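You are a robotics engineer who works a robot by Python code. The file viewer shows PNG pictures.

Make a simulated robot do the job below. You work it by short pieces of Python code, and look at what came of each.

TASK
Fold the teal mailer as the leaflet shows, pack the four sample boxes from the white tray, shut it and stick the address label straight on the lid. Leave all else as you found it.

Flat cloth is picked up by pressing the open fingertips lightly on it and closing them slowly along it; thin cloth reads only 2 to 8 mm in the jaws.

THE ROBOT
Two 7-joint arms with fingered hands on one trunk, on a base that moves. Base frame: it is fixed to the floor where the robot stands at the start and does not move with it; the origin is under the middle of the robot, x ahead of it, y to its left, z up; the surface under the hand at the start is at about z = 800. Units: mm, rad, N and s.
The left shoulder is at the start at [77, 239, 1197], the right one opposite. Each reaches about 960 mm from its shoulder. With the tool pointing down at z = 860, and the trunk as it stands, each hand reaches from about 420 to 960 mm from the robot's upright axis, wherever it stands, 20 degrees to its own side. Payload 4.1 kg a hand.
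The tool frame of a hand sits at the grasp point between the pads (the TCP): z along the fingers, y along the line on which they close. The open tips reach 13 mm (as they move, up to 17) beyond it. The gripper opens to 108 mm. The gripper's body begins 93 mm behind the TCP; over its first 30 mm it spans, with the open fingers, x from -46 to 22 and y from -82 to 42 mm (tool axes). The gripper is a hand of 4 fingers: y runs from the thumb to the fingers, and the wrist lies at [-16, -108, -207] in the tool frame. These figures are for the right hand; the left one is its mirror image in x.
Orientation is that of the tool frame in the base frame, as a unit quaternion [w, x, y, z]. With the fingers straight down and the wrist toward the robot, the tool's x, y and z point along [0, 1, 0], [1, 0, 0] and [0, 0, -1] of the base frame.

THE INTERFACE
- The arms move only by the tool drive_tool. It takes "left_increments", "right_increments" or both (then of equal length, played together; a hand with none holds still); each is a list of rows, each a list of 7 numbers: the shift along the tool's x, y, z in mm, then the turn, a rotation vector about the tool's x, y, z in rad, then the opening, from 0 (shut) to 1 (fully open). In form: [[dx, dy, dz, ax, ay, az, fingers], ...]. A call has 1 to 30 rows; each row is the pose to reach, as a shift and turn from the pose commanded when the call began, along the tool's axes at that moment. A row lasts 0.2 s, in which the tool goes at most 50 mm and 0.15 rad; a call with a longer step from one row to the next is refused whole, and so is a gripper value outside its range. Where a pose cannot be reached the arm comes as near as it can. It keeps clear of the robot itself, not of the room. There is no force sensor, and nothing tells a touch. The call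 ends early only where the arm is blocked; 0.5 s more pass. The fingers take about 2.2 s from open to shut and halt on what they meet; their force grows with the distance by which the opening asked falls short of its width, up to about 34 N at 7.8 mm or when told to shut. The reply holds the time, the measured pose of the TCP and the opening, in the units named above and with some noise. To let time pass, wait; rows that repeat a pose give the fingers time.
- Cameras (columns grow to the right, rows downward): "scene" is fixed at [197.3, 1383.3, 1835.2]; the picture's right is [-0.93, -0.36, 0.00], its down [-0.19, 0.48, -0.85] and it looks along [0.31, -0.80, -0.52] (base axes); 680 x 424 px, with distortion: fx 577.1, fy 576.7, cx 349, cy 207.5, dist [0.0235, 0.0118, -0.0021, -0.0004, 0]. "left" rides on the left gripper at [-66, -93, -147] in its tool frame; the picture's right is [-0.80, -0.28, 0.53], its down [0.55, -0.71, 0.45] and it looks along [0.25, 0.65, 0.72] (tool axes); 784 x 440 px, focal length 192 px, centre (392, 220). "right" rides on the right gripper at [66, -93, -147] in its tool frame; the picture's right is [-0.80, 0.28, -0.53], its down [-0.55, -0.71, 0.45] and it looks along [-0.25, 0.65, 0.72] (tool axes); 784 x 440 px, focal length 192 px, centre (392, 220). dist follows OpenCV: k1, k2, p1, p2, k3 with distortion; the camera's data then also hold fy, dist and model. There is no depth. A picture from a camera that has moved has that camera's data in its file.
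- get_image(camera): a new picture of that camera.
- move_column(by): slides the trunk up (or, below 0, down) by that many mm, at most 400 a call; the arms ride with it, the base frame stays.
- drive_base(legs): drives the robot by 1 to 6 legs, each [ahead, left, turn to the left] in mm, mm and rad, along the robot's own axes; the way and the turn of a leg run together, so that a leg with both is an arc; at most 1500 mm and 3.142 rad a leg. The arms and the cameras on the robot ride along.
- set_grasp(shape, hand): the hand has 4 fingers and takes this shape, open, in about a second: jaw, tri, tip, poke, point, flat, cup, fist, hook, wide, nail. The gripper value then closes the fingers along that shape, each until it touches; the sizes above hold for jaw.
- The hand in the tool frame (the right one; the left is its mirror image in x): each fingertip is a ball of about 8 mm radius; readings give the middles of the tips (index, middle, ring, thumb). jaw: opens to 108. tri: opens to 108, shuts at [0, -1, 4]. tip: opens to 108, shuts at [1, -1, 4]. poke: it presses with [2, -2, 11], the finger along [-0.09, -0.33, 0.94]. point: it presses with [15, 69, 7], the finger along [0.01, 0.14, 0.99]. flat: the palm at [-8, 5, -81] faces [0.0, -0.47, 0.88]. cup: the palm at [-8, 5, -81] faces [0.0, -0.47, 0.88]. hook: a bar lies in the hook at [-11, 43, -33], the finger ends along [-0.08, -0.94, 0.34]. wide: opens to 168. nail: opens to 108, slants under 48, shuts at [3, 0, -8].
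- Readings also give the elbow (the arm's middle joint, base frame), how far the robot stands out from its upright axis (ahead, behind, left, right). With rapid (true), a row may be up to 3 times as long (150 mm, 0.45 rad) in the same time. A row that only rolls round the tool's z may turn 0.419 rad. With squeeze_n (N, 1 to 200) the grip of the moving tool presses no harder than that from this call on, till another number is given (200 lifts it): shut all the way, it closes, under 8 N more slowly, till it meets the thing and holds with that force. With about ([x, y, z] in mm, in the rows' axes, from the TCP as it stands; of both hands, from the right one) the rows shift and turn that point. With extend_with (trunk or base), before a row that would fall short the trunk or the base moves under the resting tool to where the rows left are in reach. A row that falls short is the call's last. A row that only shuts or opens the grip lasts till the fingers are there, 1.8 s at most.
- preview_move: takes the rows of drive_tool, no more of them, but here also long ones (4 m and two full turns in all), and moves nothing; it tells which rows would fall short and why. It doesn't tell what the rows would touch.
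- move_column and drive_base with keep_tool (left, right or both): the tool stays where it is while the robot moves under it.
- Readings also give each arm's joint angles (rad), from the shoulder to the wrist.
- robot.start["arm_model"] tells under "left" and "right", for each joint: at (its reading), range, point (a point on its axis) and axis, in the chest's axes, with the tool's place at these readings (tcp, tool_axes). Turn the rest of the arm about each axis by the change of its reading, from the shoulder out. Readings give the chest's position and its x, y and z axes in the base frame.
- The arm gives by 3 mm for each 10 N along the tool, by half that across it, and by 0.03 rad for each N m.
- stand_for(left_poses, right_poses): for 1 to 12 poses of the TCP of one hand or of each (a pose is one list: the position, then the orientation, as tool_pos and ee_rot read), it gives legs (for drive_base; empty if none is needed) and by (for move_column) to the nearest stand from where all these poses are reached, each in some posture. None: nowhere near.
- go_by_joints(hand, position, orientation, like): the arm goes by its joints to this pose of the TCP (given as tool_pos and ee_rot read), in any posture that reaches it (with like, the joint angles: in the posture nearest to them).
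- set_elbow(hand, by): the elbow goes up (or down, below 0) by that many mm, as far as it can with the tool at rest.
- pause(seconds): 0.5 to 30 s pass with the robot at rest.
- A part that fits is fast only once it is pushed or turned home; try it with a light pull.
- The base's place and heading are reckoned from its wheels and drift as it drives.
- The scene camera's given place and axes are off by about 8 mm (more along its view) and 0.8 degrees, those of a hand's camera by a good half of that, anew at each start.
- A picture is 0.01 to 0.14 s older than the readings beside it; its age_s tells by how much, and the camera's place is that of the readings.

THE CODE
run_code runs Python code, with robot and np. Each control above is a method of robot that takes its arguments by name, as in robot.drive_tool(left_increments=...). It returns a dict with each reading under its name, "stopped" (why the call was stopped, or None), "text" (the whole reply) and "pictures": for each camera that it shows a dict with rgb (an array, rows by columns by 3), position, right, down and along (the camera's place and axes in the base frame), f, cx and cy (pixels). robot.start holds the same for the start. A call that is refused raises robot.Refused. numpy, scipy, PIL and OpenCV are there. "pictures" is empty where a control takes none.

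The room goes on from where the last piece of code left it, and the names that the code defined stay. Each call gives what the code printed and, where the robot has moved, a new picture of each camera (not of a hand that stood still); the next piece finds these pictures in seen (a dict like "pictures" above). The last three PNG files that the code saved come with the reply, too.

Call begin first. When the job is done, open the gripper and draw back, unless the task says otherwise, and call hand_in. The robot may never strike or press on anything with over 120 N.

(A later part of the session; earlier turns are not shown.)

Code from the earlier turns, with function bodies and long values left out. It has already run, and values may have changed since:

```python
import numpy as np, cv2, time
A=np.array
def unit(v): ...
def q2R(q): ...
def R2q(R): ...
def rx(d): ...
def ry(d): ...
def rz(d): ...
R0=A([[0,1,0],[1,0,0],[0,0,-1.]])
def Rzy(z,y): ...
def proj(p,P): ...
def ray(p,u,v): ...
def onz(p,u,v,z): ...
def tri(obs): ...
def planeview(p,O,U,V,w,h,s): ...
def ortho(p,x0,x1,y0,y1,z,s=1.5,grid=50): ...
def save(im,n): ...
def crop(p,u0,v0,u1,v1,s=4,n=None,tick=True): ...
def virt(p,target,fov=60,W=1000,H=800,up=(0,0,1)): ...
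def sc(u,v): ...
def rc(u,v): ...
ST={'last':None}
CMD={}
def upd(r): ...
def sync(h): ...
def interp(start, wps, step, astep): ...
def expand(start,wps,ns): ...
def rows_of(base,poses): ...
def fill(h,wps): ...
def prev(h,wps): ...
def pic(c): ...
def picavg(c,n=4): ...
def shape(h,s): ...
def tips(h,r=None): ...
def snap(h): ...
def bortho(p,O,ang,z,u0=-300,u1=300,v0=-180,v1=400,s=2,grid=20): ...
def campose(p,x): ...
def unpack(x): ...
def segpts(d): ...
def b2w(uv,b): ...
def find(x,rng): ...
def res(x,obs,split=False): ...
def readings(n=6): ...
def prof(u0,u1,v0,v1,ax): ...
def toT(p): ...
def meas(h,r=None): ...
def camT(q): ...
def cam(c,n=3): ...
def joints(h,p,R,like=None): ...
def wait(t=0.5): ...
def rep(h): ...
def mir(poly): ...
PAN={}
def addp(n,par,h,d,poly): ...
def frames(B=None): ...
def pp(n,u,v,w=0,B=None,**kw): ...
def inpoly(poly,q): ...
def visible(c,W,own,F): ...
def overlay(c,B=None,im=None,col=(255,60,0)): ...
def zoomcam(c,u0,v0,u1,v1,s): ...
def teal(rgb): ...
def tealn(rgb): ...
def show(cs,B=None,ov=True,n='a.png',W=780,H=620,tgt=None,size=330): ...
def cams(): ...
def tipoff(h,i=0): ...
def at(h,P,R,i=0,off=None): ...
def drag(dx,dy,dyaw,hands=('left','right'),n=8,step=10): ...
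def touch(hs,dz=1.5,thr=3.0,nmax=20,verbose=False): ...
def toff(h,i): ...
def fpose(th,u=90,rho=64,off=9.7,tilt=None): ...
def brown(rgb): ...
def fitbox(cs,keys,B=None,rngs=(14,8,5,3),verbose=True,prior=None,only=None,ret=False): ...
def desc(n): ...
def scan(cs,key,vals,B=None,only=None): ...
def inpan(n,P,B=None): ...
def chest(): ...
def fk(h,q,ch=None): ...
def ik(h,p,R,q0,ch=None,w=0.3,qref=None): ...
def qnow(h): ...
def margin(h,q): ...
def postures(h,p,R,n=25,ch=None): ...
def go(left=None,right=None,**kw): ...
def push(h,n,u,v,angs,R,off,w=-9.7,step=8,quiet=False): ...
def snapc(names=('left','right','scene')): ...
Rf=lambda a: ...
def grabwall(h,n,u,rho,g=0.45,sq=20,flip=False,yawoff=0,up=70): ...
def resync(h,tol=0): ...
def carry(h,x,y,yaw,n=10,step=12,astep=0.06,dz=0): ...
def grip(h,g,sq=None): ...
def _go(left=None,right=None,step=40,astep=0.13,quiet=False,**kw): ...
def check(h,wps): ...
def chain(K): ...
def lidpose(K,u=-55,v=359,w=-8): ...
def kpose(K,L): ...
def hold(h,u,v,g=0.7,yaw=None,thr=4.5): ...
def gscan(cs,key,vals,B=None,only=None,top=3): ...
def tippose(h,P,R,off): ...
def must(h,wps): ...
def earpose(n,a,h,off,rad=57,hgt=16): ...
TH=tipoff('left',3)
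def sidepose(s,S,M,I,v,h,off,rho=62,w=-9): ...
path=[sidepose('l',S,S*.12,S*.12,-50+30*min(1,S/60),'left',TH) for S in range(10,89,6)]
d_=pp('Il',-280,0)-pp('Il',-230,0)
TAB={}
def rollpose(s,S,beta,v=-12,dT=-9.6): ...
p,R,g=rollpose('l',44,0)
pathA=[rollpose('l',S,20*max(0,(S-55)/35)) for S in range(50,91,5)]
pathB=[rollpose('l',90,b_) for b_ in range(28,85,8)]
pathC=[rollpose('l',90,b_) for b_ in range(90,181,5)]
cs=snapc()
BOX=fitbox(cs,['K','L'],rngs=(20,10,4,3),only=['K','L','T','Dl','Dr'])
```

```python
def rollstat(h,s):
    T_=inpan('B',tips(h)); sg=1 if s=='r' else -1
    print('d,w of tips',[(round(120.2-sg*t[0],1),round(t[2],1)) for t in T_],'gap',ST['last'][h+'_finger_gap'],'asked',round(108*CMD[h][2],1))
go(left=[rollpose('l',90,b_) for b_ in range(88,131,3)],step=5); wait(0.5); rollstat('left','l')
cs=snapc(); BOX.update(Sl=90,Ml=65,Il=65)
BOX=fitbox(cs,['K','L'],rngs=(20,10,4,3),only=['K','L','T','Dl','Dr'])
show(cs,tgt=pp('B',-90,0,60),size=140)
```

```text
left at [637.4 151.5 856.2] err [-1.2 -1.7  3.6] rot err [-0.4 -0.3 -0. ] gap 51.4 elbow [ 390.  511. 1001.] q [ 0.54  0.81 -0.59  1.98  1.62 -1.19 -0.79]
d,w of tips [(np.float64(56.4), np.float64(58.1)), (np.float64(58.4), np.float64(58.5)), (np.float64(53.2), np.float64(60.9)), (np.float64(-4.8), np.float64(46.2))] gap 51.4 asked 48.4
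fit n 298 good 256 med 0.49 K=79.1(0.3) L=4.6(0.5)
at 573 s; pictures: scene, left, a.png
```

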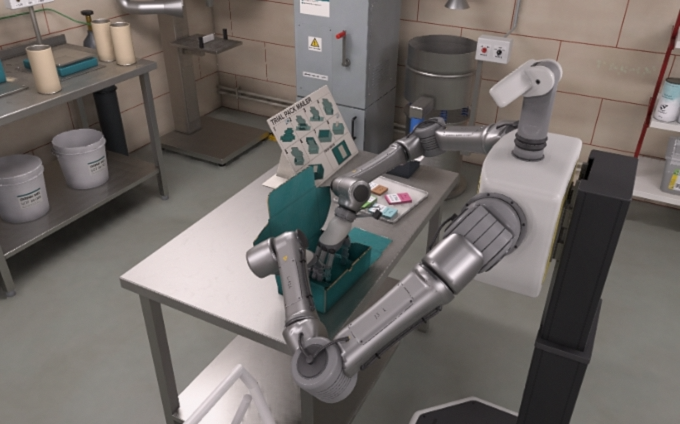

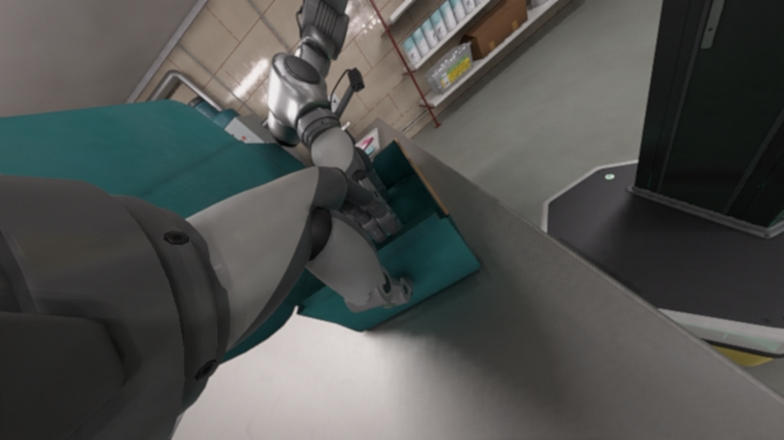

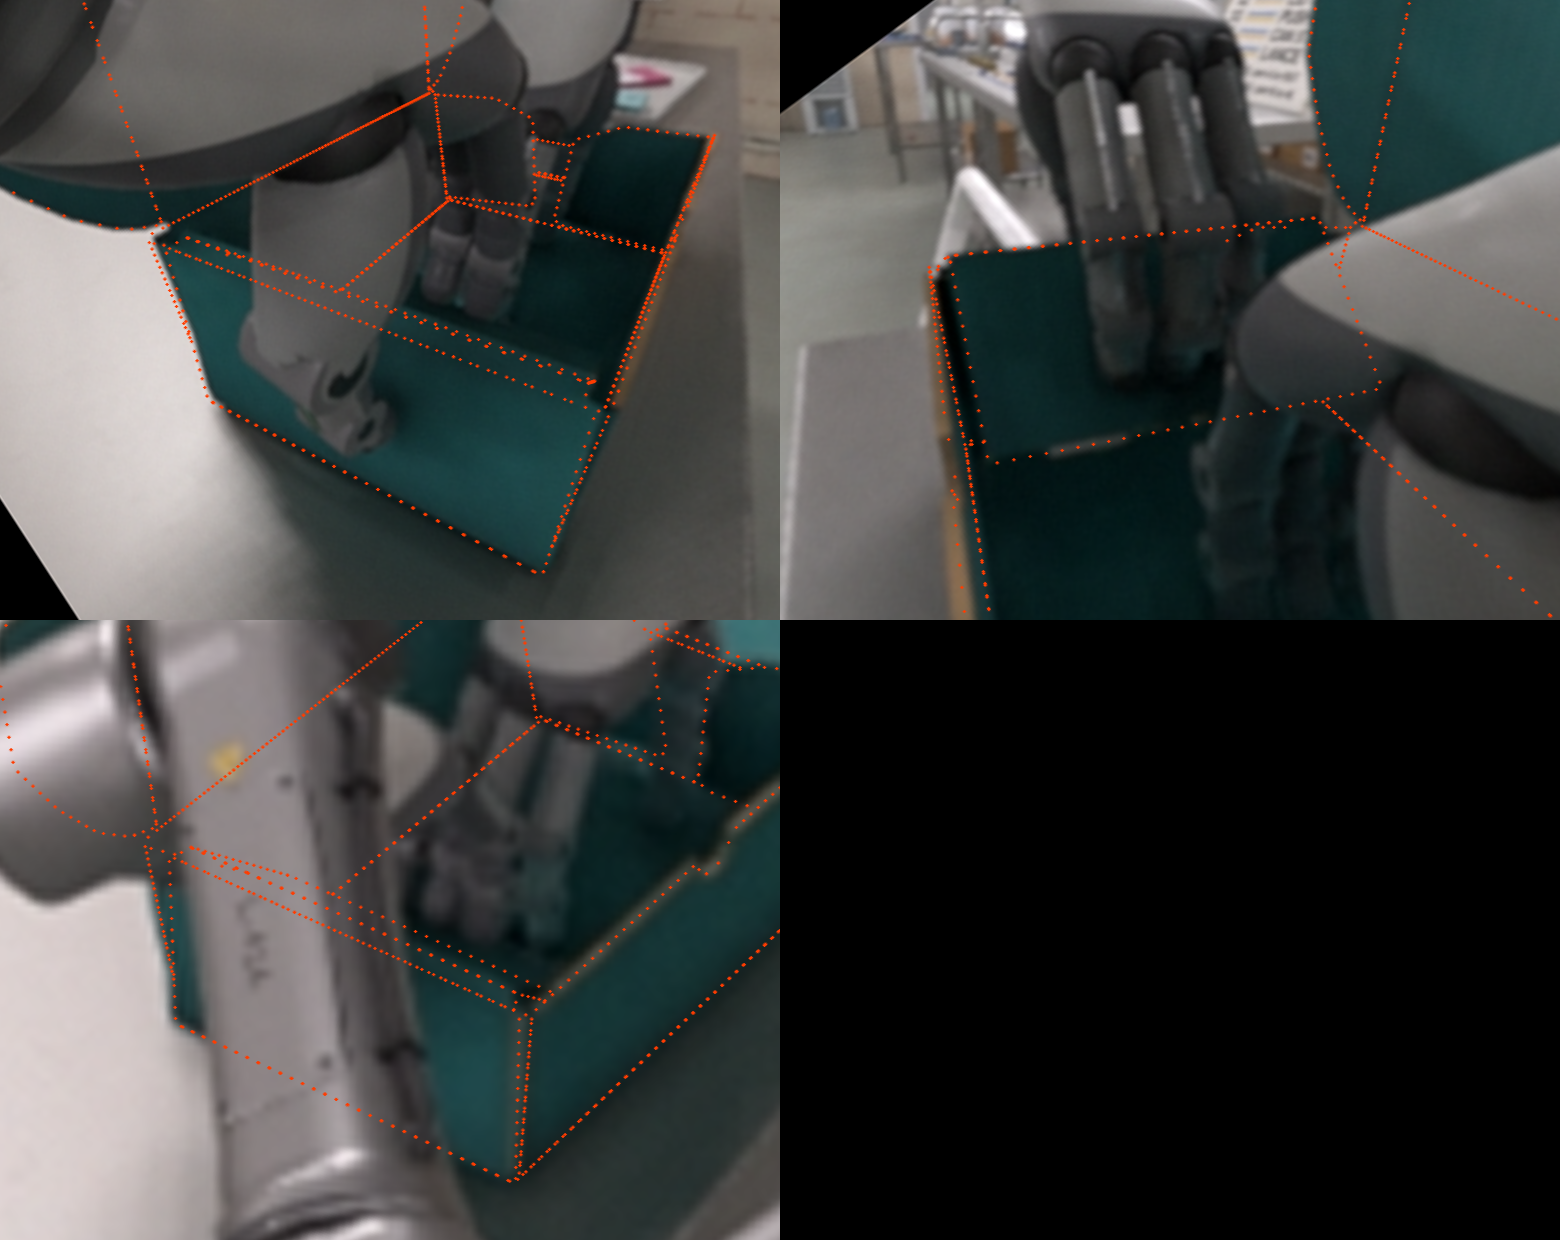

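```python
BOX['y']=51.5
go(left=[rollpose('l',90,b_) for b_ in range(133,158,3)],step=5); wait(0.5); rollstat('left','l')
c1=snapc()
go(left=[rollpose('l',90,b_) for b_ in range(160,181,4)],step=5); wait(0.5); rollstat('left','l')
cs=snapc(); BOX.update(Sl=90,Ml=90,Il=90)
BOX=fitbox(cs,['K','L'],rngs=(20,10,4,3),only=['K','L','T','Dl','Dr'])
show(cs,tgt=pp('B',-100,0,40),size=120); show(c1[:2],B=dict(BOX,Ml=78,Il=78),tgt=pp('B',-100,0,40),size=120,n='b.png')
```

```text
left at [639.  156.3 853.9] err [-0.3 -4.1 11.3] rot err [-2.2 -0.2 -0.1] gap 53.3 elbow [ 401.  512. 1009.] q [ 0.59  0.82 -0.65  2.01  1.52 -1.23 -0.71]
d,w of tips [(np.float64(54.1), np.float64(51.8)), (np.float64(55.6), np.float64(53.5)), (np.float64(50.9), np.float64(55.7)), (np.float64(-11.0), np.float64(47.5))] gap 53.3 asked 28.5
left at [637.4 161.6 856.2] err [-2.5 -7.7 17.3] rot err [-3.1 -0.1 -0.1] gap 55.5 elbow [ 406.  509. 1014.] q [ 0.6   0.83 -0.67  2.02  1.5  -1.25 -0.68]
d,w of tips [(np.float64(51.9), np.float64(52.4)), (np.float64(53.3), np.float64(53.6)), (np.float64(49.1), np.float64(56.2)), (np.float64(-16.6), np.float64(49.0))] gap 55.7 asked 10.5
fit n 291 good 259 med 0.49 K=78.4(0.3) L=5.8(0.4)
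at 580 s; pictures: scene, left, a.png, b.png
```

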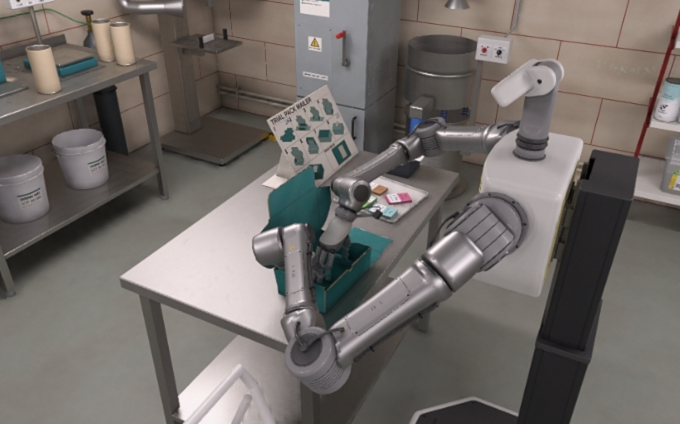

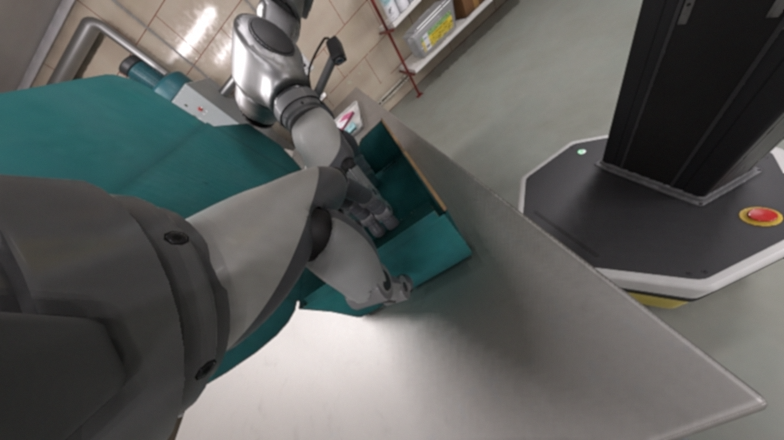

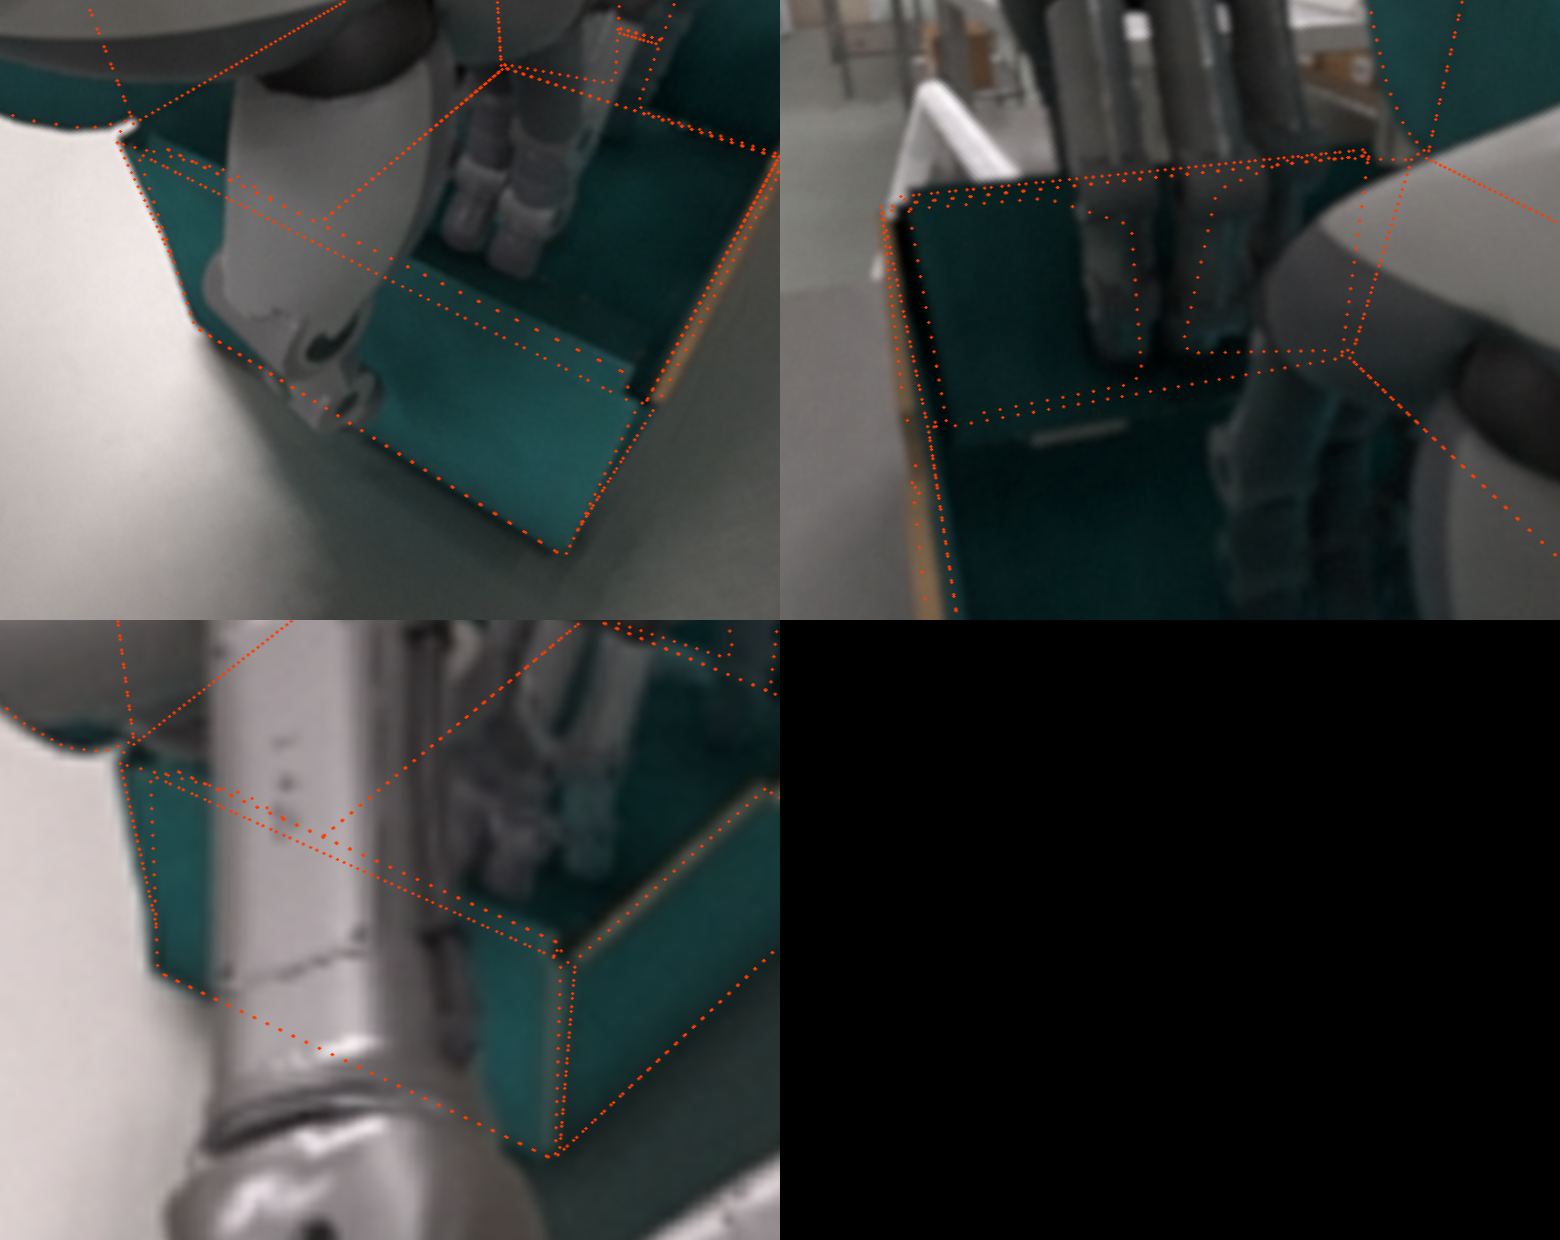

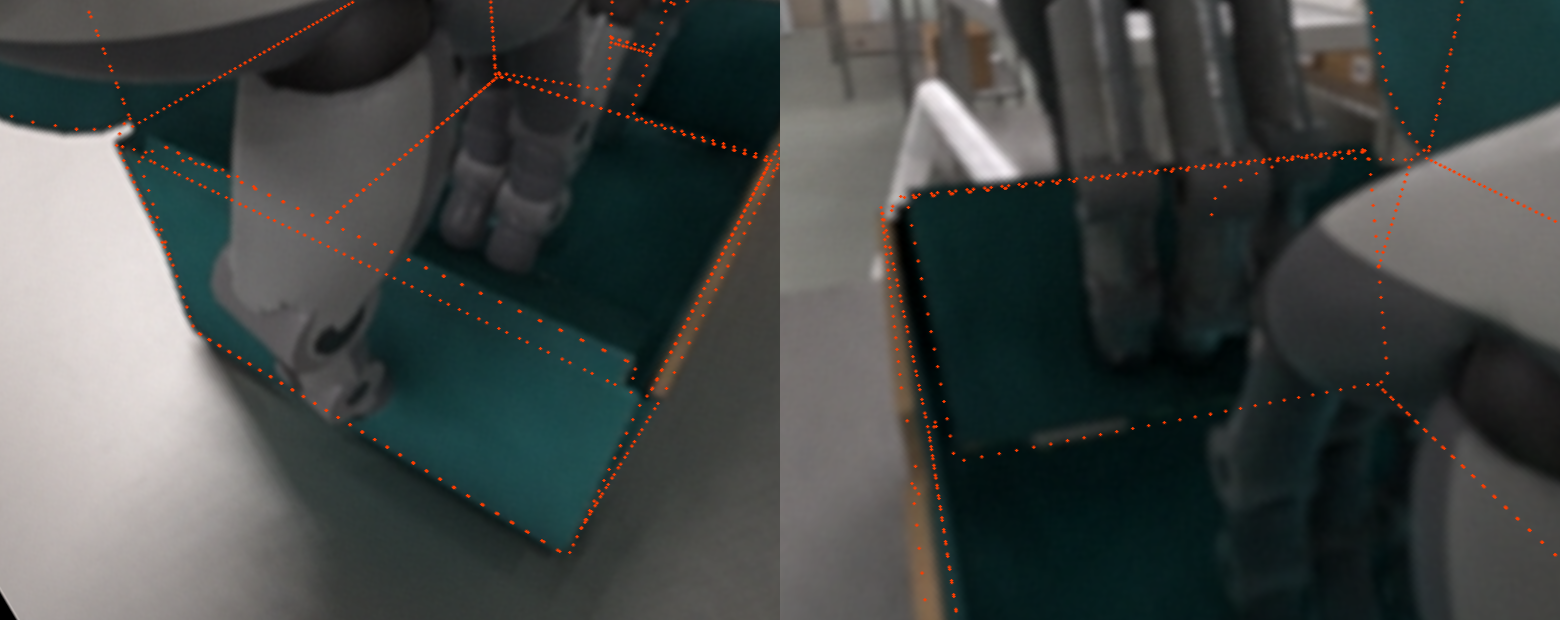

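```python
path=[(p,R,max(g,0.5)) for p,R,g in [rollpose('l',90,b_) for b_ in (170,160,150,140,130,120)]]
go(left=path,step=8); rollstat('left','l')
go(left=[rollpose('l',90,b_) for b_ in (112,104,96,88,80,70)],step=6); wait(0.5); rollstat('left','l')
cs=cams(); BOX.update(Sl=88,Ml=36,Il=36)
BOX=fitbox(cs,['x','y','yaw'],rngs=(8,4,3),only=['B','F','Sr','Ir'])
BOX=fitbox(cs,['K','L'],rngs=(20,10,4,3),only=['K','L','T','Dl','Dr'])
show(cs,tgt=pp('B',-100,0,60),size=120); show(cs,tgt=pp('B',-100,0,60),size=120,ov=False,n='b.png')
```

```text
left at [636.6 150.1 856.9] err [-1.8  0.7 -0.7] rot err [ 0.3 -0.1  0. ] gap 54.4 elbow [380. 513. 997.] q [ 0.52  0.81 -0.57  1.97  1.66 -1.17 -0.83]
d,w of tips [(np.float64(56.3), np.float64(60.8)), (np.float64(56.6), np.float64(61.0)), (np.float64(56.3), np.float64(65.2)), (np.float64(-10.6), np.float64(41.9))] gap 54.4 asked 54.9
left at [635.7 155.3 892.3] err [-3.1  0.6 -2. ] rot err [ 0.1 -0.1  0.2] gap 72.5 elbow [361. 510. 981.] q [ 0.44  0.79 -0.39  1.89  1.95 -1.18 -1.03]
d,w of tips [(np.float64(55.3), np.float64(110.3)), (np.float64(56.4), np.float64(110.2)), (np.float64(54.3), np.float64(113.4)), (np.float64(-17.7), np.float64(64.6))] gap 72.4 asked 72.4
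fit n 375 good 332 med 0.34 x=643.6(0.1) y=53.3(0.2) yaw=-4.1(0.1)
fit n 275 good 207 med 0.49 K=77.7(0.4) L=6.4(0.6)
at 587 s; pictures: scene, left, a.png, b.png
```

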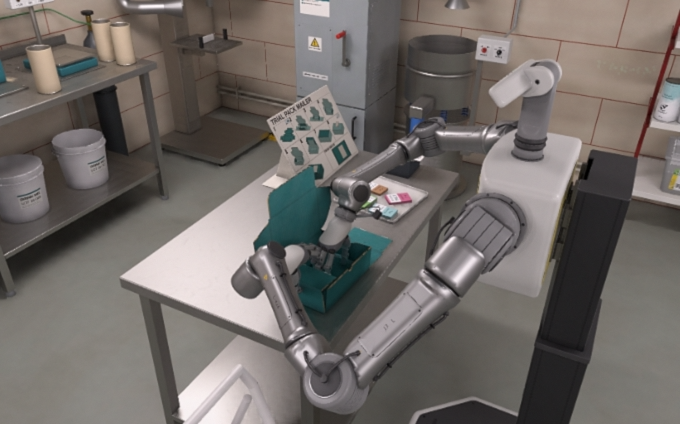

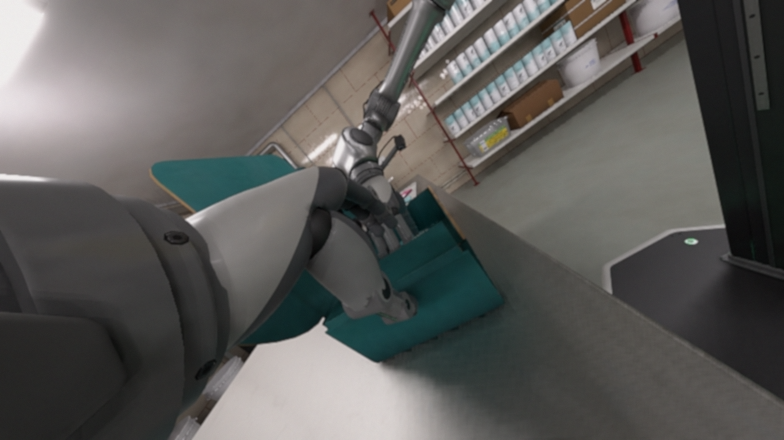

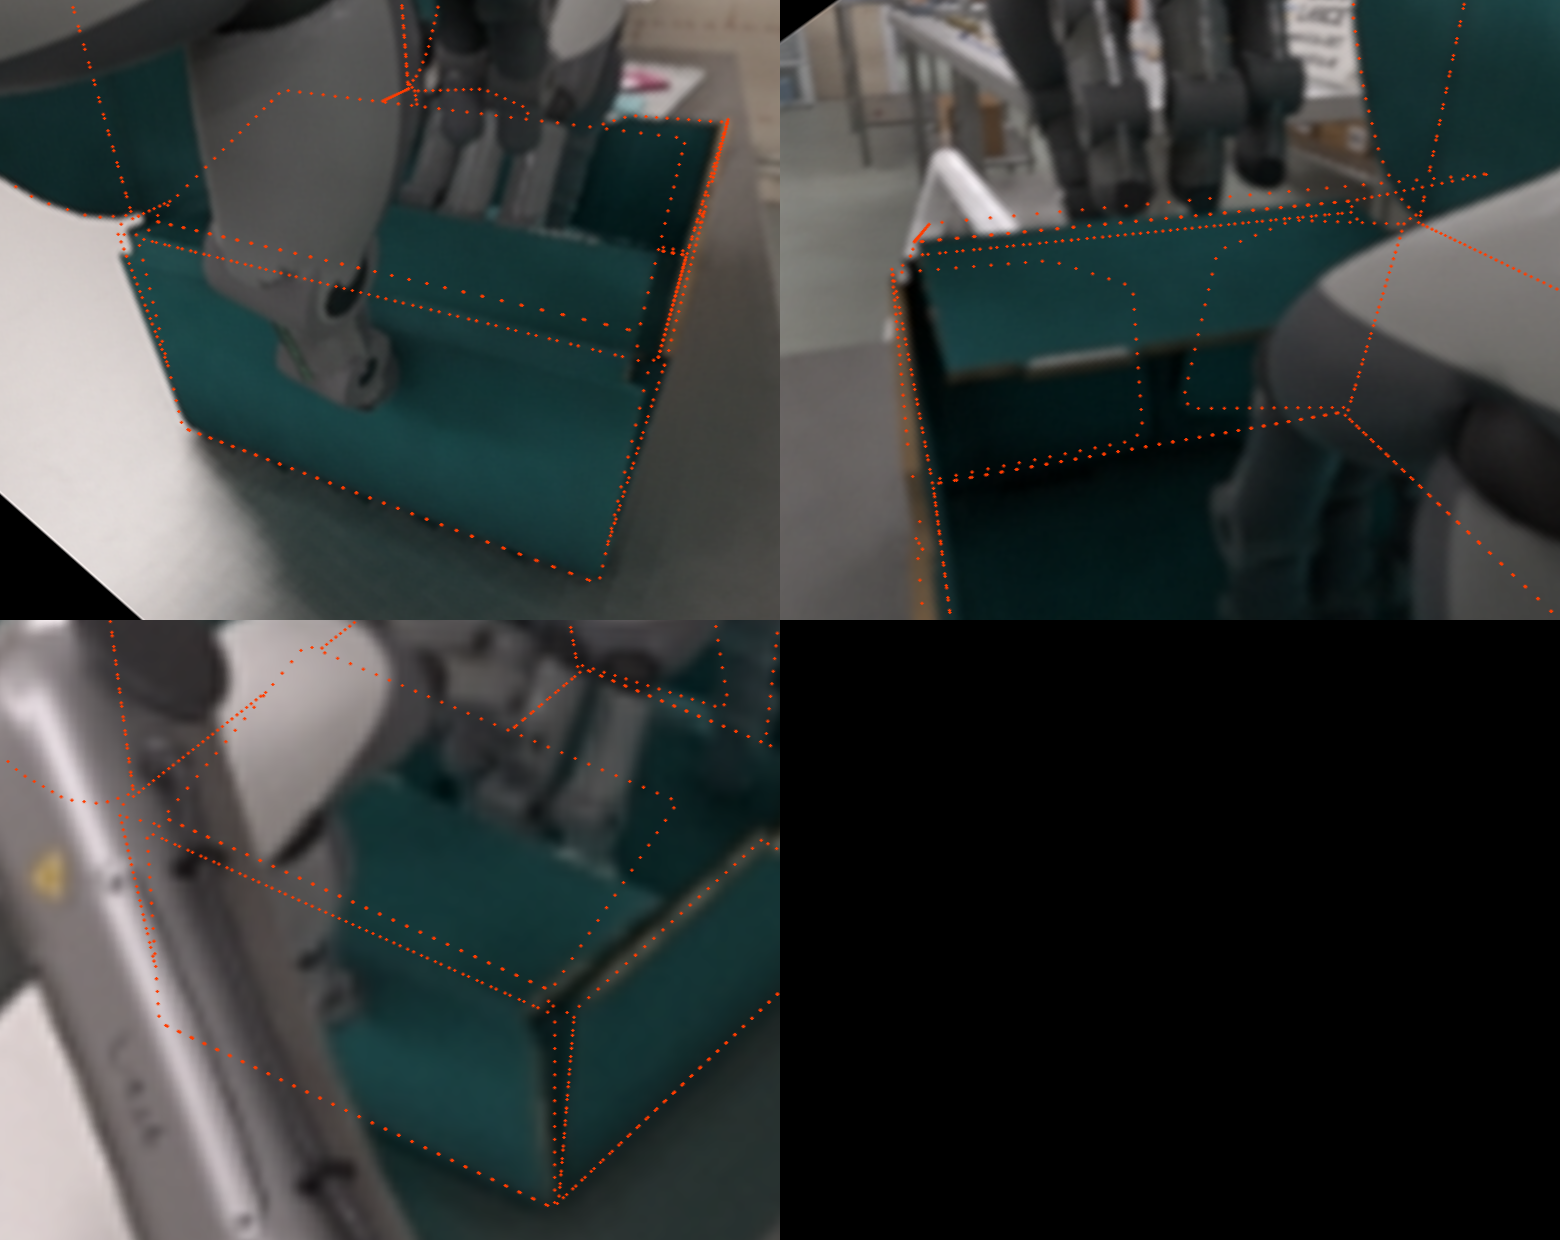

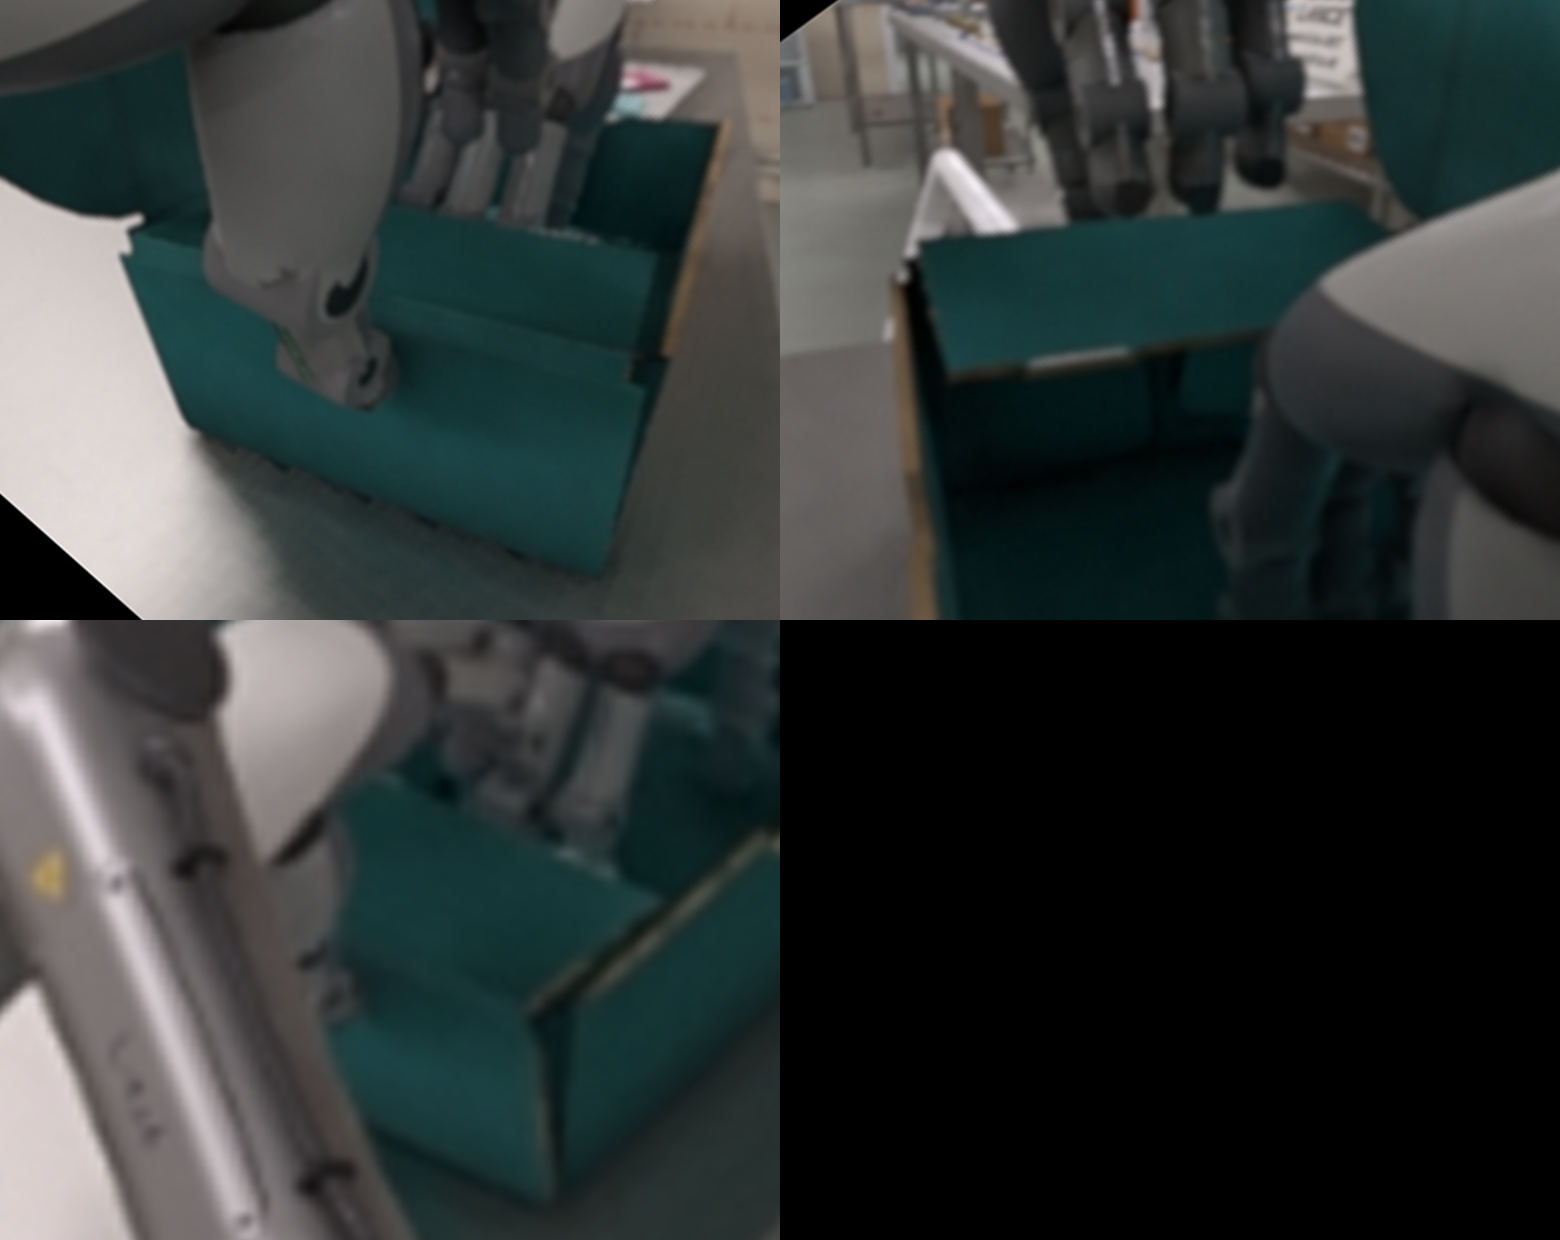

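```python
import inspect
BOX.update(Sl=84,Ml=52,Il=52)
cs=cams()
show(cs,ov=False,n='a.png')
show(cs,ov=True,n='b.png')
from PIL import Image
sc=[c for c in cs][-1]
print([c.get('name') for c in cs]); print(PAN.keys()); 
for k,v in PAN.items(): print(k,{a:(np.round(b,1).tolist() if not isinstance(b,str) and b is not None else b) for a,b in v.items()})
```

```text
['left', 'right', 'scene']
dict_keys(['B', 'F', 'K', 'L', 'T', 'EFr', 'EKr', 'Sr', 'Mr', 'Ir', 'Dr', 'EFl', 'EKl', 'Sl', 'Ml', 'Il', 'Dl'])
B {'par': None, 'h': [0.0, 0.0], 'd': [0.0, 0.0], 'poly': [[-120.2, -75.8], [120.2, -75.8], [120.2, 75.8], [-120.2, 75.8]]}
F {'par': 'B', 'h': [0.0, -75.8], 'd': [0.0, -1.0], 'poly': [[-117.0, -153.5], [-12.0, -153.5], [-8.0, -145.0], [0.0, -142.0], [8.0, -145.0], [12.0, -153.5], [117.0, -153.5], [117.0, -75.8], [-117.0, -75.8]]}
K {'par': 'B', 'h': [0.0, 75.8], 'd': [0.0, 1.0], 'poly': [[-117.0, 75.8], [117.0, 75.8], [117.0, 154.2], [-117.0, 154.2]]}
L {'par': 'K', 'h': [0.0, 154.2], 'd': [0.0, 1.0], 'poly': [[-109.2, 154.2], [109.2, 154.2], [109.2, 303.0], [-109.2, 303.0]]}
T {'par': 'L', 'h': [0.0, 303.0], 'd': [0.0, 1.0], 'poly': [[-103.2, 303.0], [103.2, 303.0], [103.2, 352.0], [101.0, 362.0], [94.0, 370.0], [84.0, 372.5], [-84.0, 372.5], [-94.0, 370.0], [-101.0, 362.0], [-103.2, 352.0]]}
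EFr {'par': 'F', 'h': [117.0, 0.0], 'd': [1.0, 0.0], 'poly': [[117.0, -151.5], [163.0, -148.5], [188.0, -136.0], [188.0, -83.0], [184.0, -79.5], [117.0, -79.5]]}
EKr {'par': 'K', 'h': [117.0, 0.0], 'd': [1.0, 0.0], 'poly': [[117.0, 79.5], [184.0, 79.5], [188.0, 83.0], [188.0, 136.0], [163.0, 148.5], [117.0, 151.5]]}
Sr {'par': 'B', 'h': [120.2, 0.0], 'd': [1.0, 0.0], 'poly': [[120.2, -76.5], [198.5, -76.5], [198.5, 76.5], [120.2, 76.5]]}
Mr {'par': 'Sr', 'h': [198.5, 0.0], 'd': [1.0, 0.0], 'poly': [[198.5, -73.0], [204.8, -73.0], [204.8, 73.0], [198.5, 73.0]]}
Ir {'par': 'Mr', 'h': [204.8, 0.0], 'd': [1.0, 0.0], 'poly': [[204.8, -72.5], [280.0, -70.0], [280.0, 70.0], [204.8, 72.5]]}
Dr {'par': 'L', 'h': [109.2, 0.0], 'd': [1.0, 0.0], 'poly': [[109.2, 155.5], [124.0, 160.0], [140.0, 171.0], [158.0, 191.0], [176.5, 219.0], [176.5, 270.0], [109.2, 294.0]]}
EFl {'par': 'F', 'h': [-117.0, 0.0], 'd': [-1.0, 0.0], 'poly': [[-117.0, -79.5], [-184.0, -79.5], [-188.0, -83.0], [-188.0, -136.0], [-163.0, -148.5], [-117.0, -151.5]]}
EKl {'par': 'K', 'h': [-117.0, 0.0], 'd': [-1.0, 0.0], 'poly': [[-117.0, 151.5], [-163.0, 148.5], [-188.0, 136.0], [-188.0, 83.0], [-184.0, 79.5], [-117.0, 79.5]]}
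Sl {'par': 'B', 'h': [-120.2, 0.0], 'd': [-1.0, 0.0], 'poly': [[-120.2, 76.5], [-198.5, 76.5], [-198.5, -76.5], [-120.2, -76.5]]}
Ml {'par': 'Sl', 'h': [-198.5, 0.0], 'd': [-1.0, 0.0], 'poly': [[-198.5, 73.0], [-204.8, 73.0], [-204.8, -73.0], [-198.5, -73.0]]}
Il {'par': 'Ml', 'h': [-204.8, 0.0], 'd': [-1.0, 0.0], 'poly': [[-204.8, 72.5], [-280.0, 70.0], [-280.0, -70.0], [-204.8, -72.5]]}
Dl {'par': 'L', 'h': [-109.2, 0.0], 'd': [-1.0, 0.0], 'poly': [[-109.2, 294.0], [-176.5, 270.0], [-176.5, 219.0], [-158.0, 191.0], [-140.0, 171.0], [-124.0, 160.0], [-109.2, 155.5]]}
at 587 s; pictures: a.png, b.png
```

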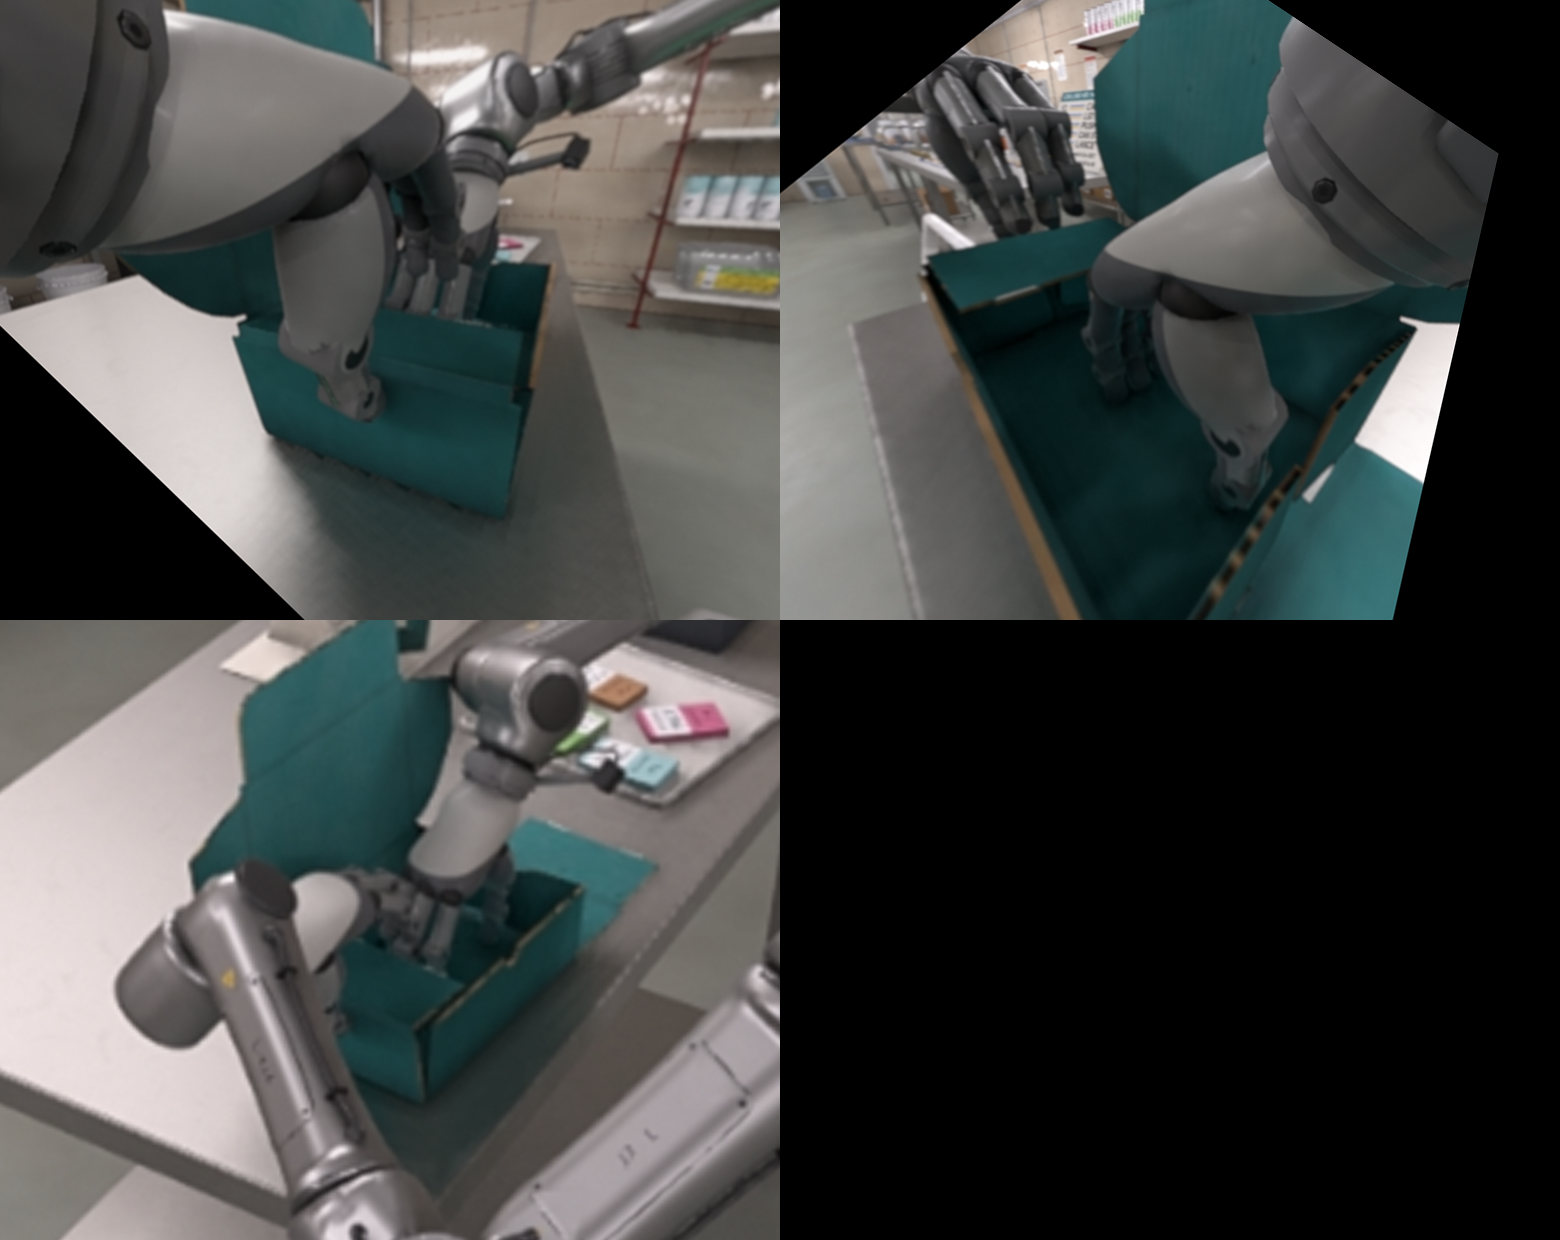

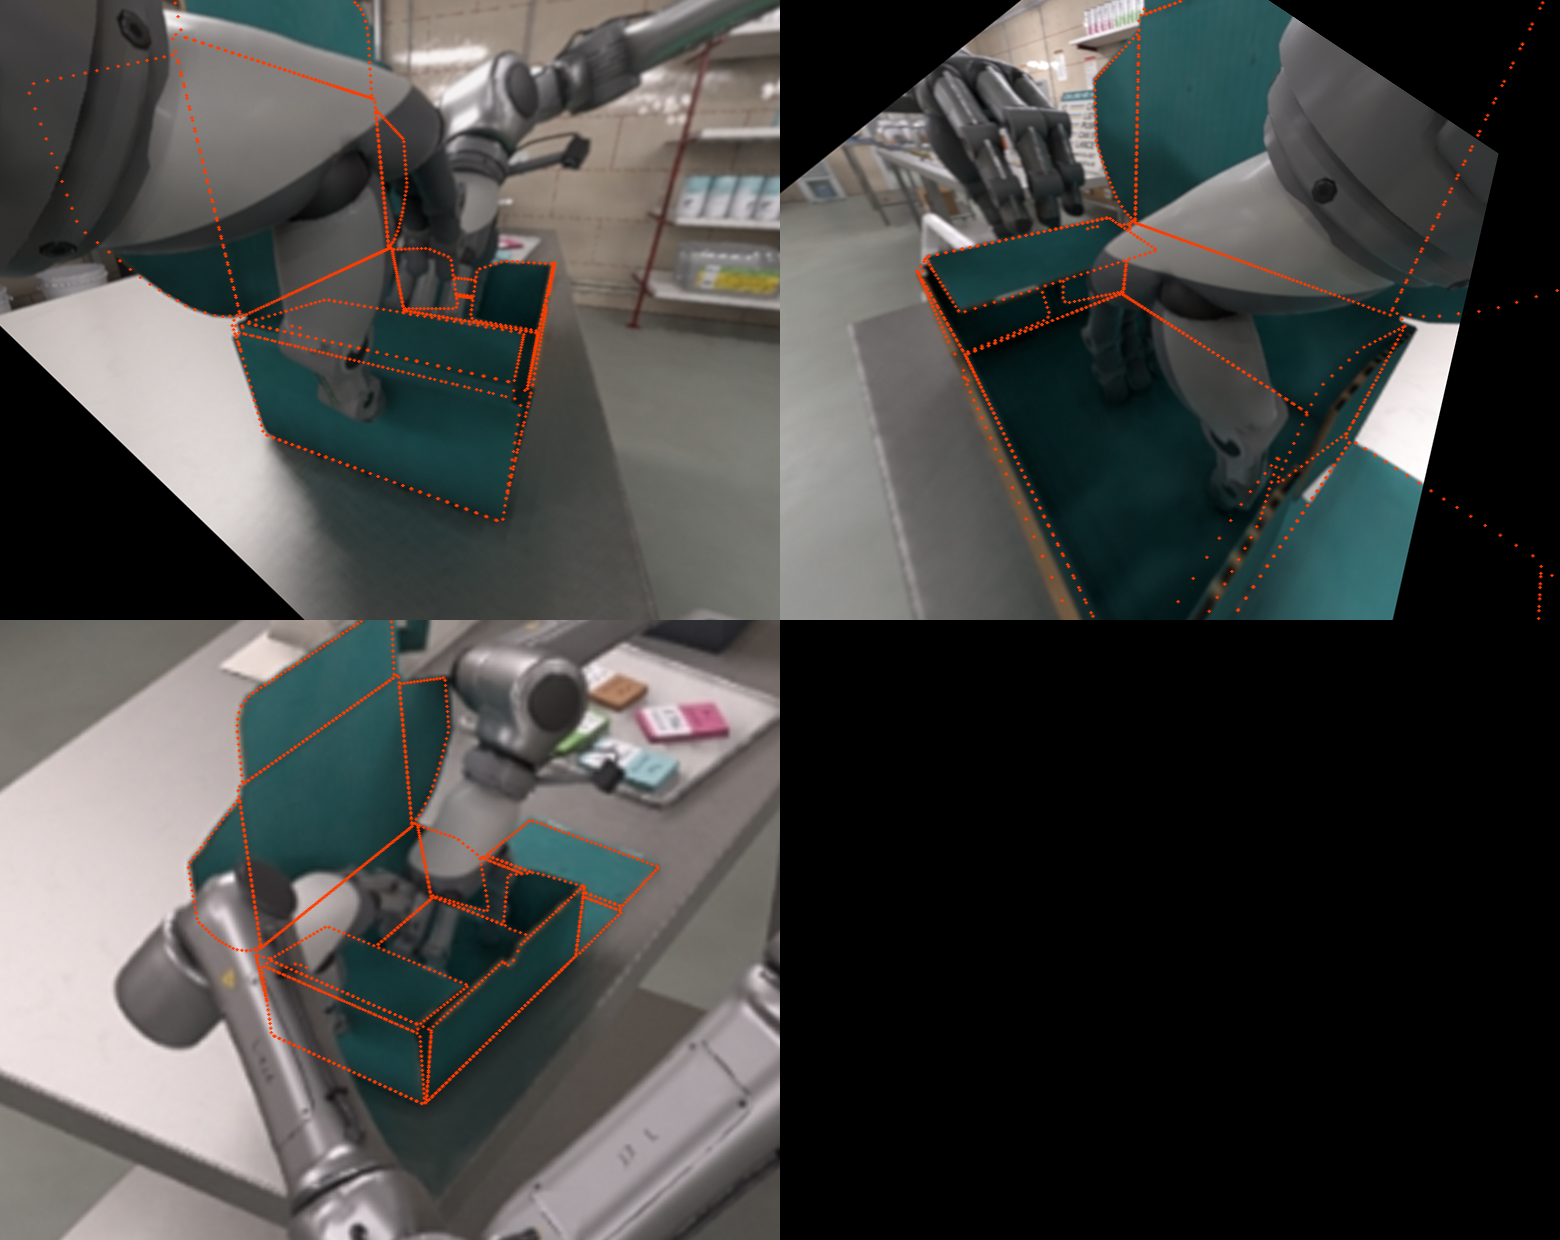

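```python
p,R,g=CMD['left']
out=rz(BOX['yaw'])@A([0,1,0.])
go(left=[(p+out*24+[0,0,14],R)],step=8)
wait(0.5)
p,R,g=CMD['right']
go(right=[(p+[0,0,125],R)],step=20)
wait(0.5)
cs=cams()
B=gscan(cs,'Sl',range(55,92,1))
B=fitbox(cs,['x','y','yaw','F','K','L','EKr','EFr','Sl','Ml','Il'],B=B)
show(cs,B=B,n='b.png')
```

```text
left at [638.5 180.4 907.8] err [-2.   1.7 -0.5] rot err [-0.  -0.1  0.1] gap 71.8 elbow [358. 525. 988.] q [ 0.44  0.83 -0.34  1.88  2.   -1.22 -1.04]
right at [635.7   5.8 931.1] err [ 0.8  0.5 -3.7] rot err [ 0.1  0.1 -0.3] gap 72.8 elbow [ 524. -417. 1168.] q [ 1.19  0.87 -1.25  1.78 -1.53  0.84  2.79]
Sl gscan [(70.0, 15.19), (84.0, 9.38)]
fit n 947 good 731 med 0.55 x=643.3(0.2) y=52.2(0.2) yaw=-4.2(0.1) F=87.5(0.2) K=79.5(0.5) L=4.0(0.7) EKr=93.5(0.3) EFr=92.3(0.5) Sl=69.9(0.5) Ml=58.0(4.6) Il=46.6(5.0)
at 591 s; pictures: scene, right, left, b.png
```

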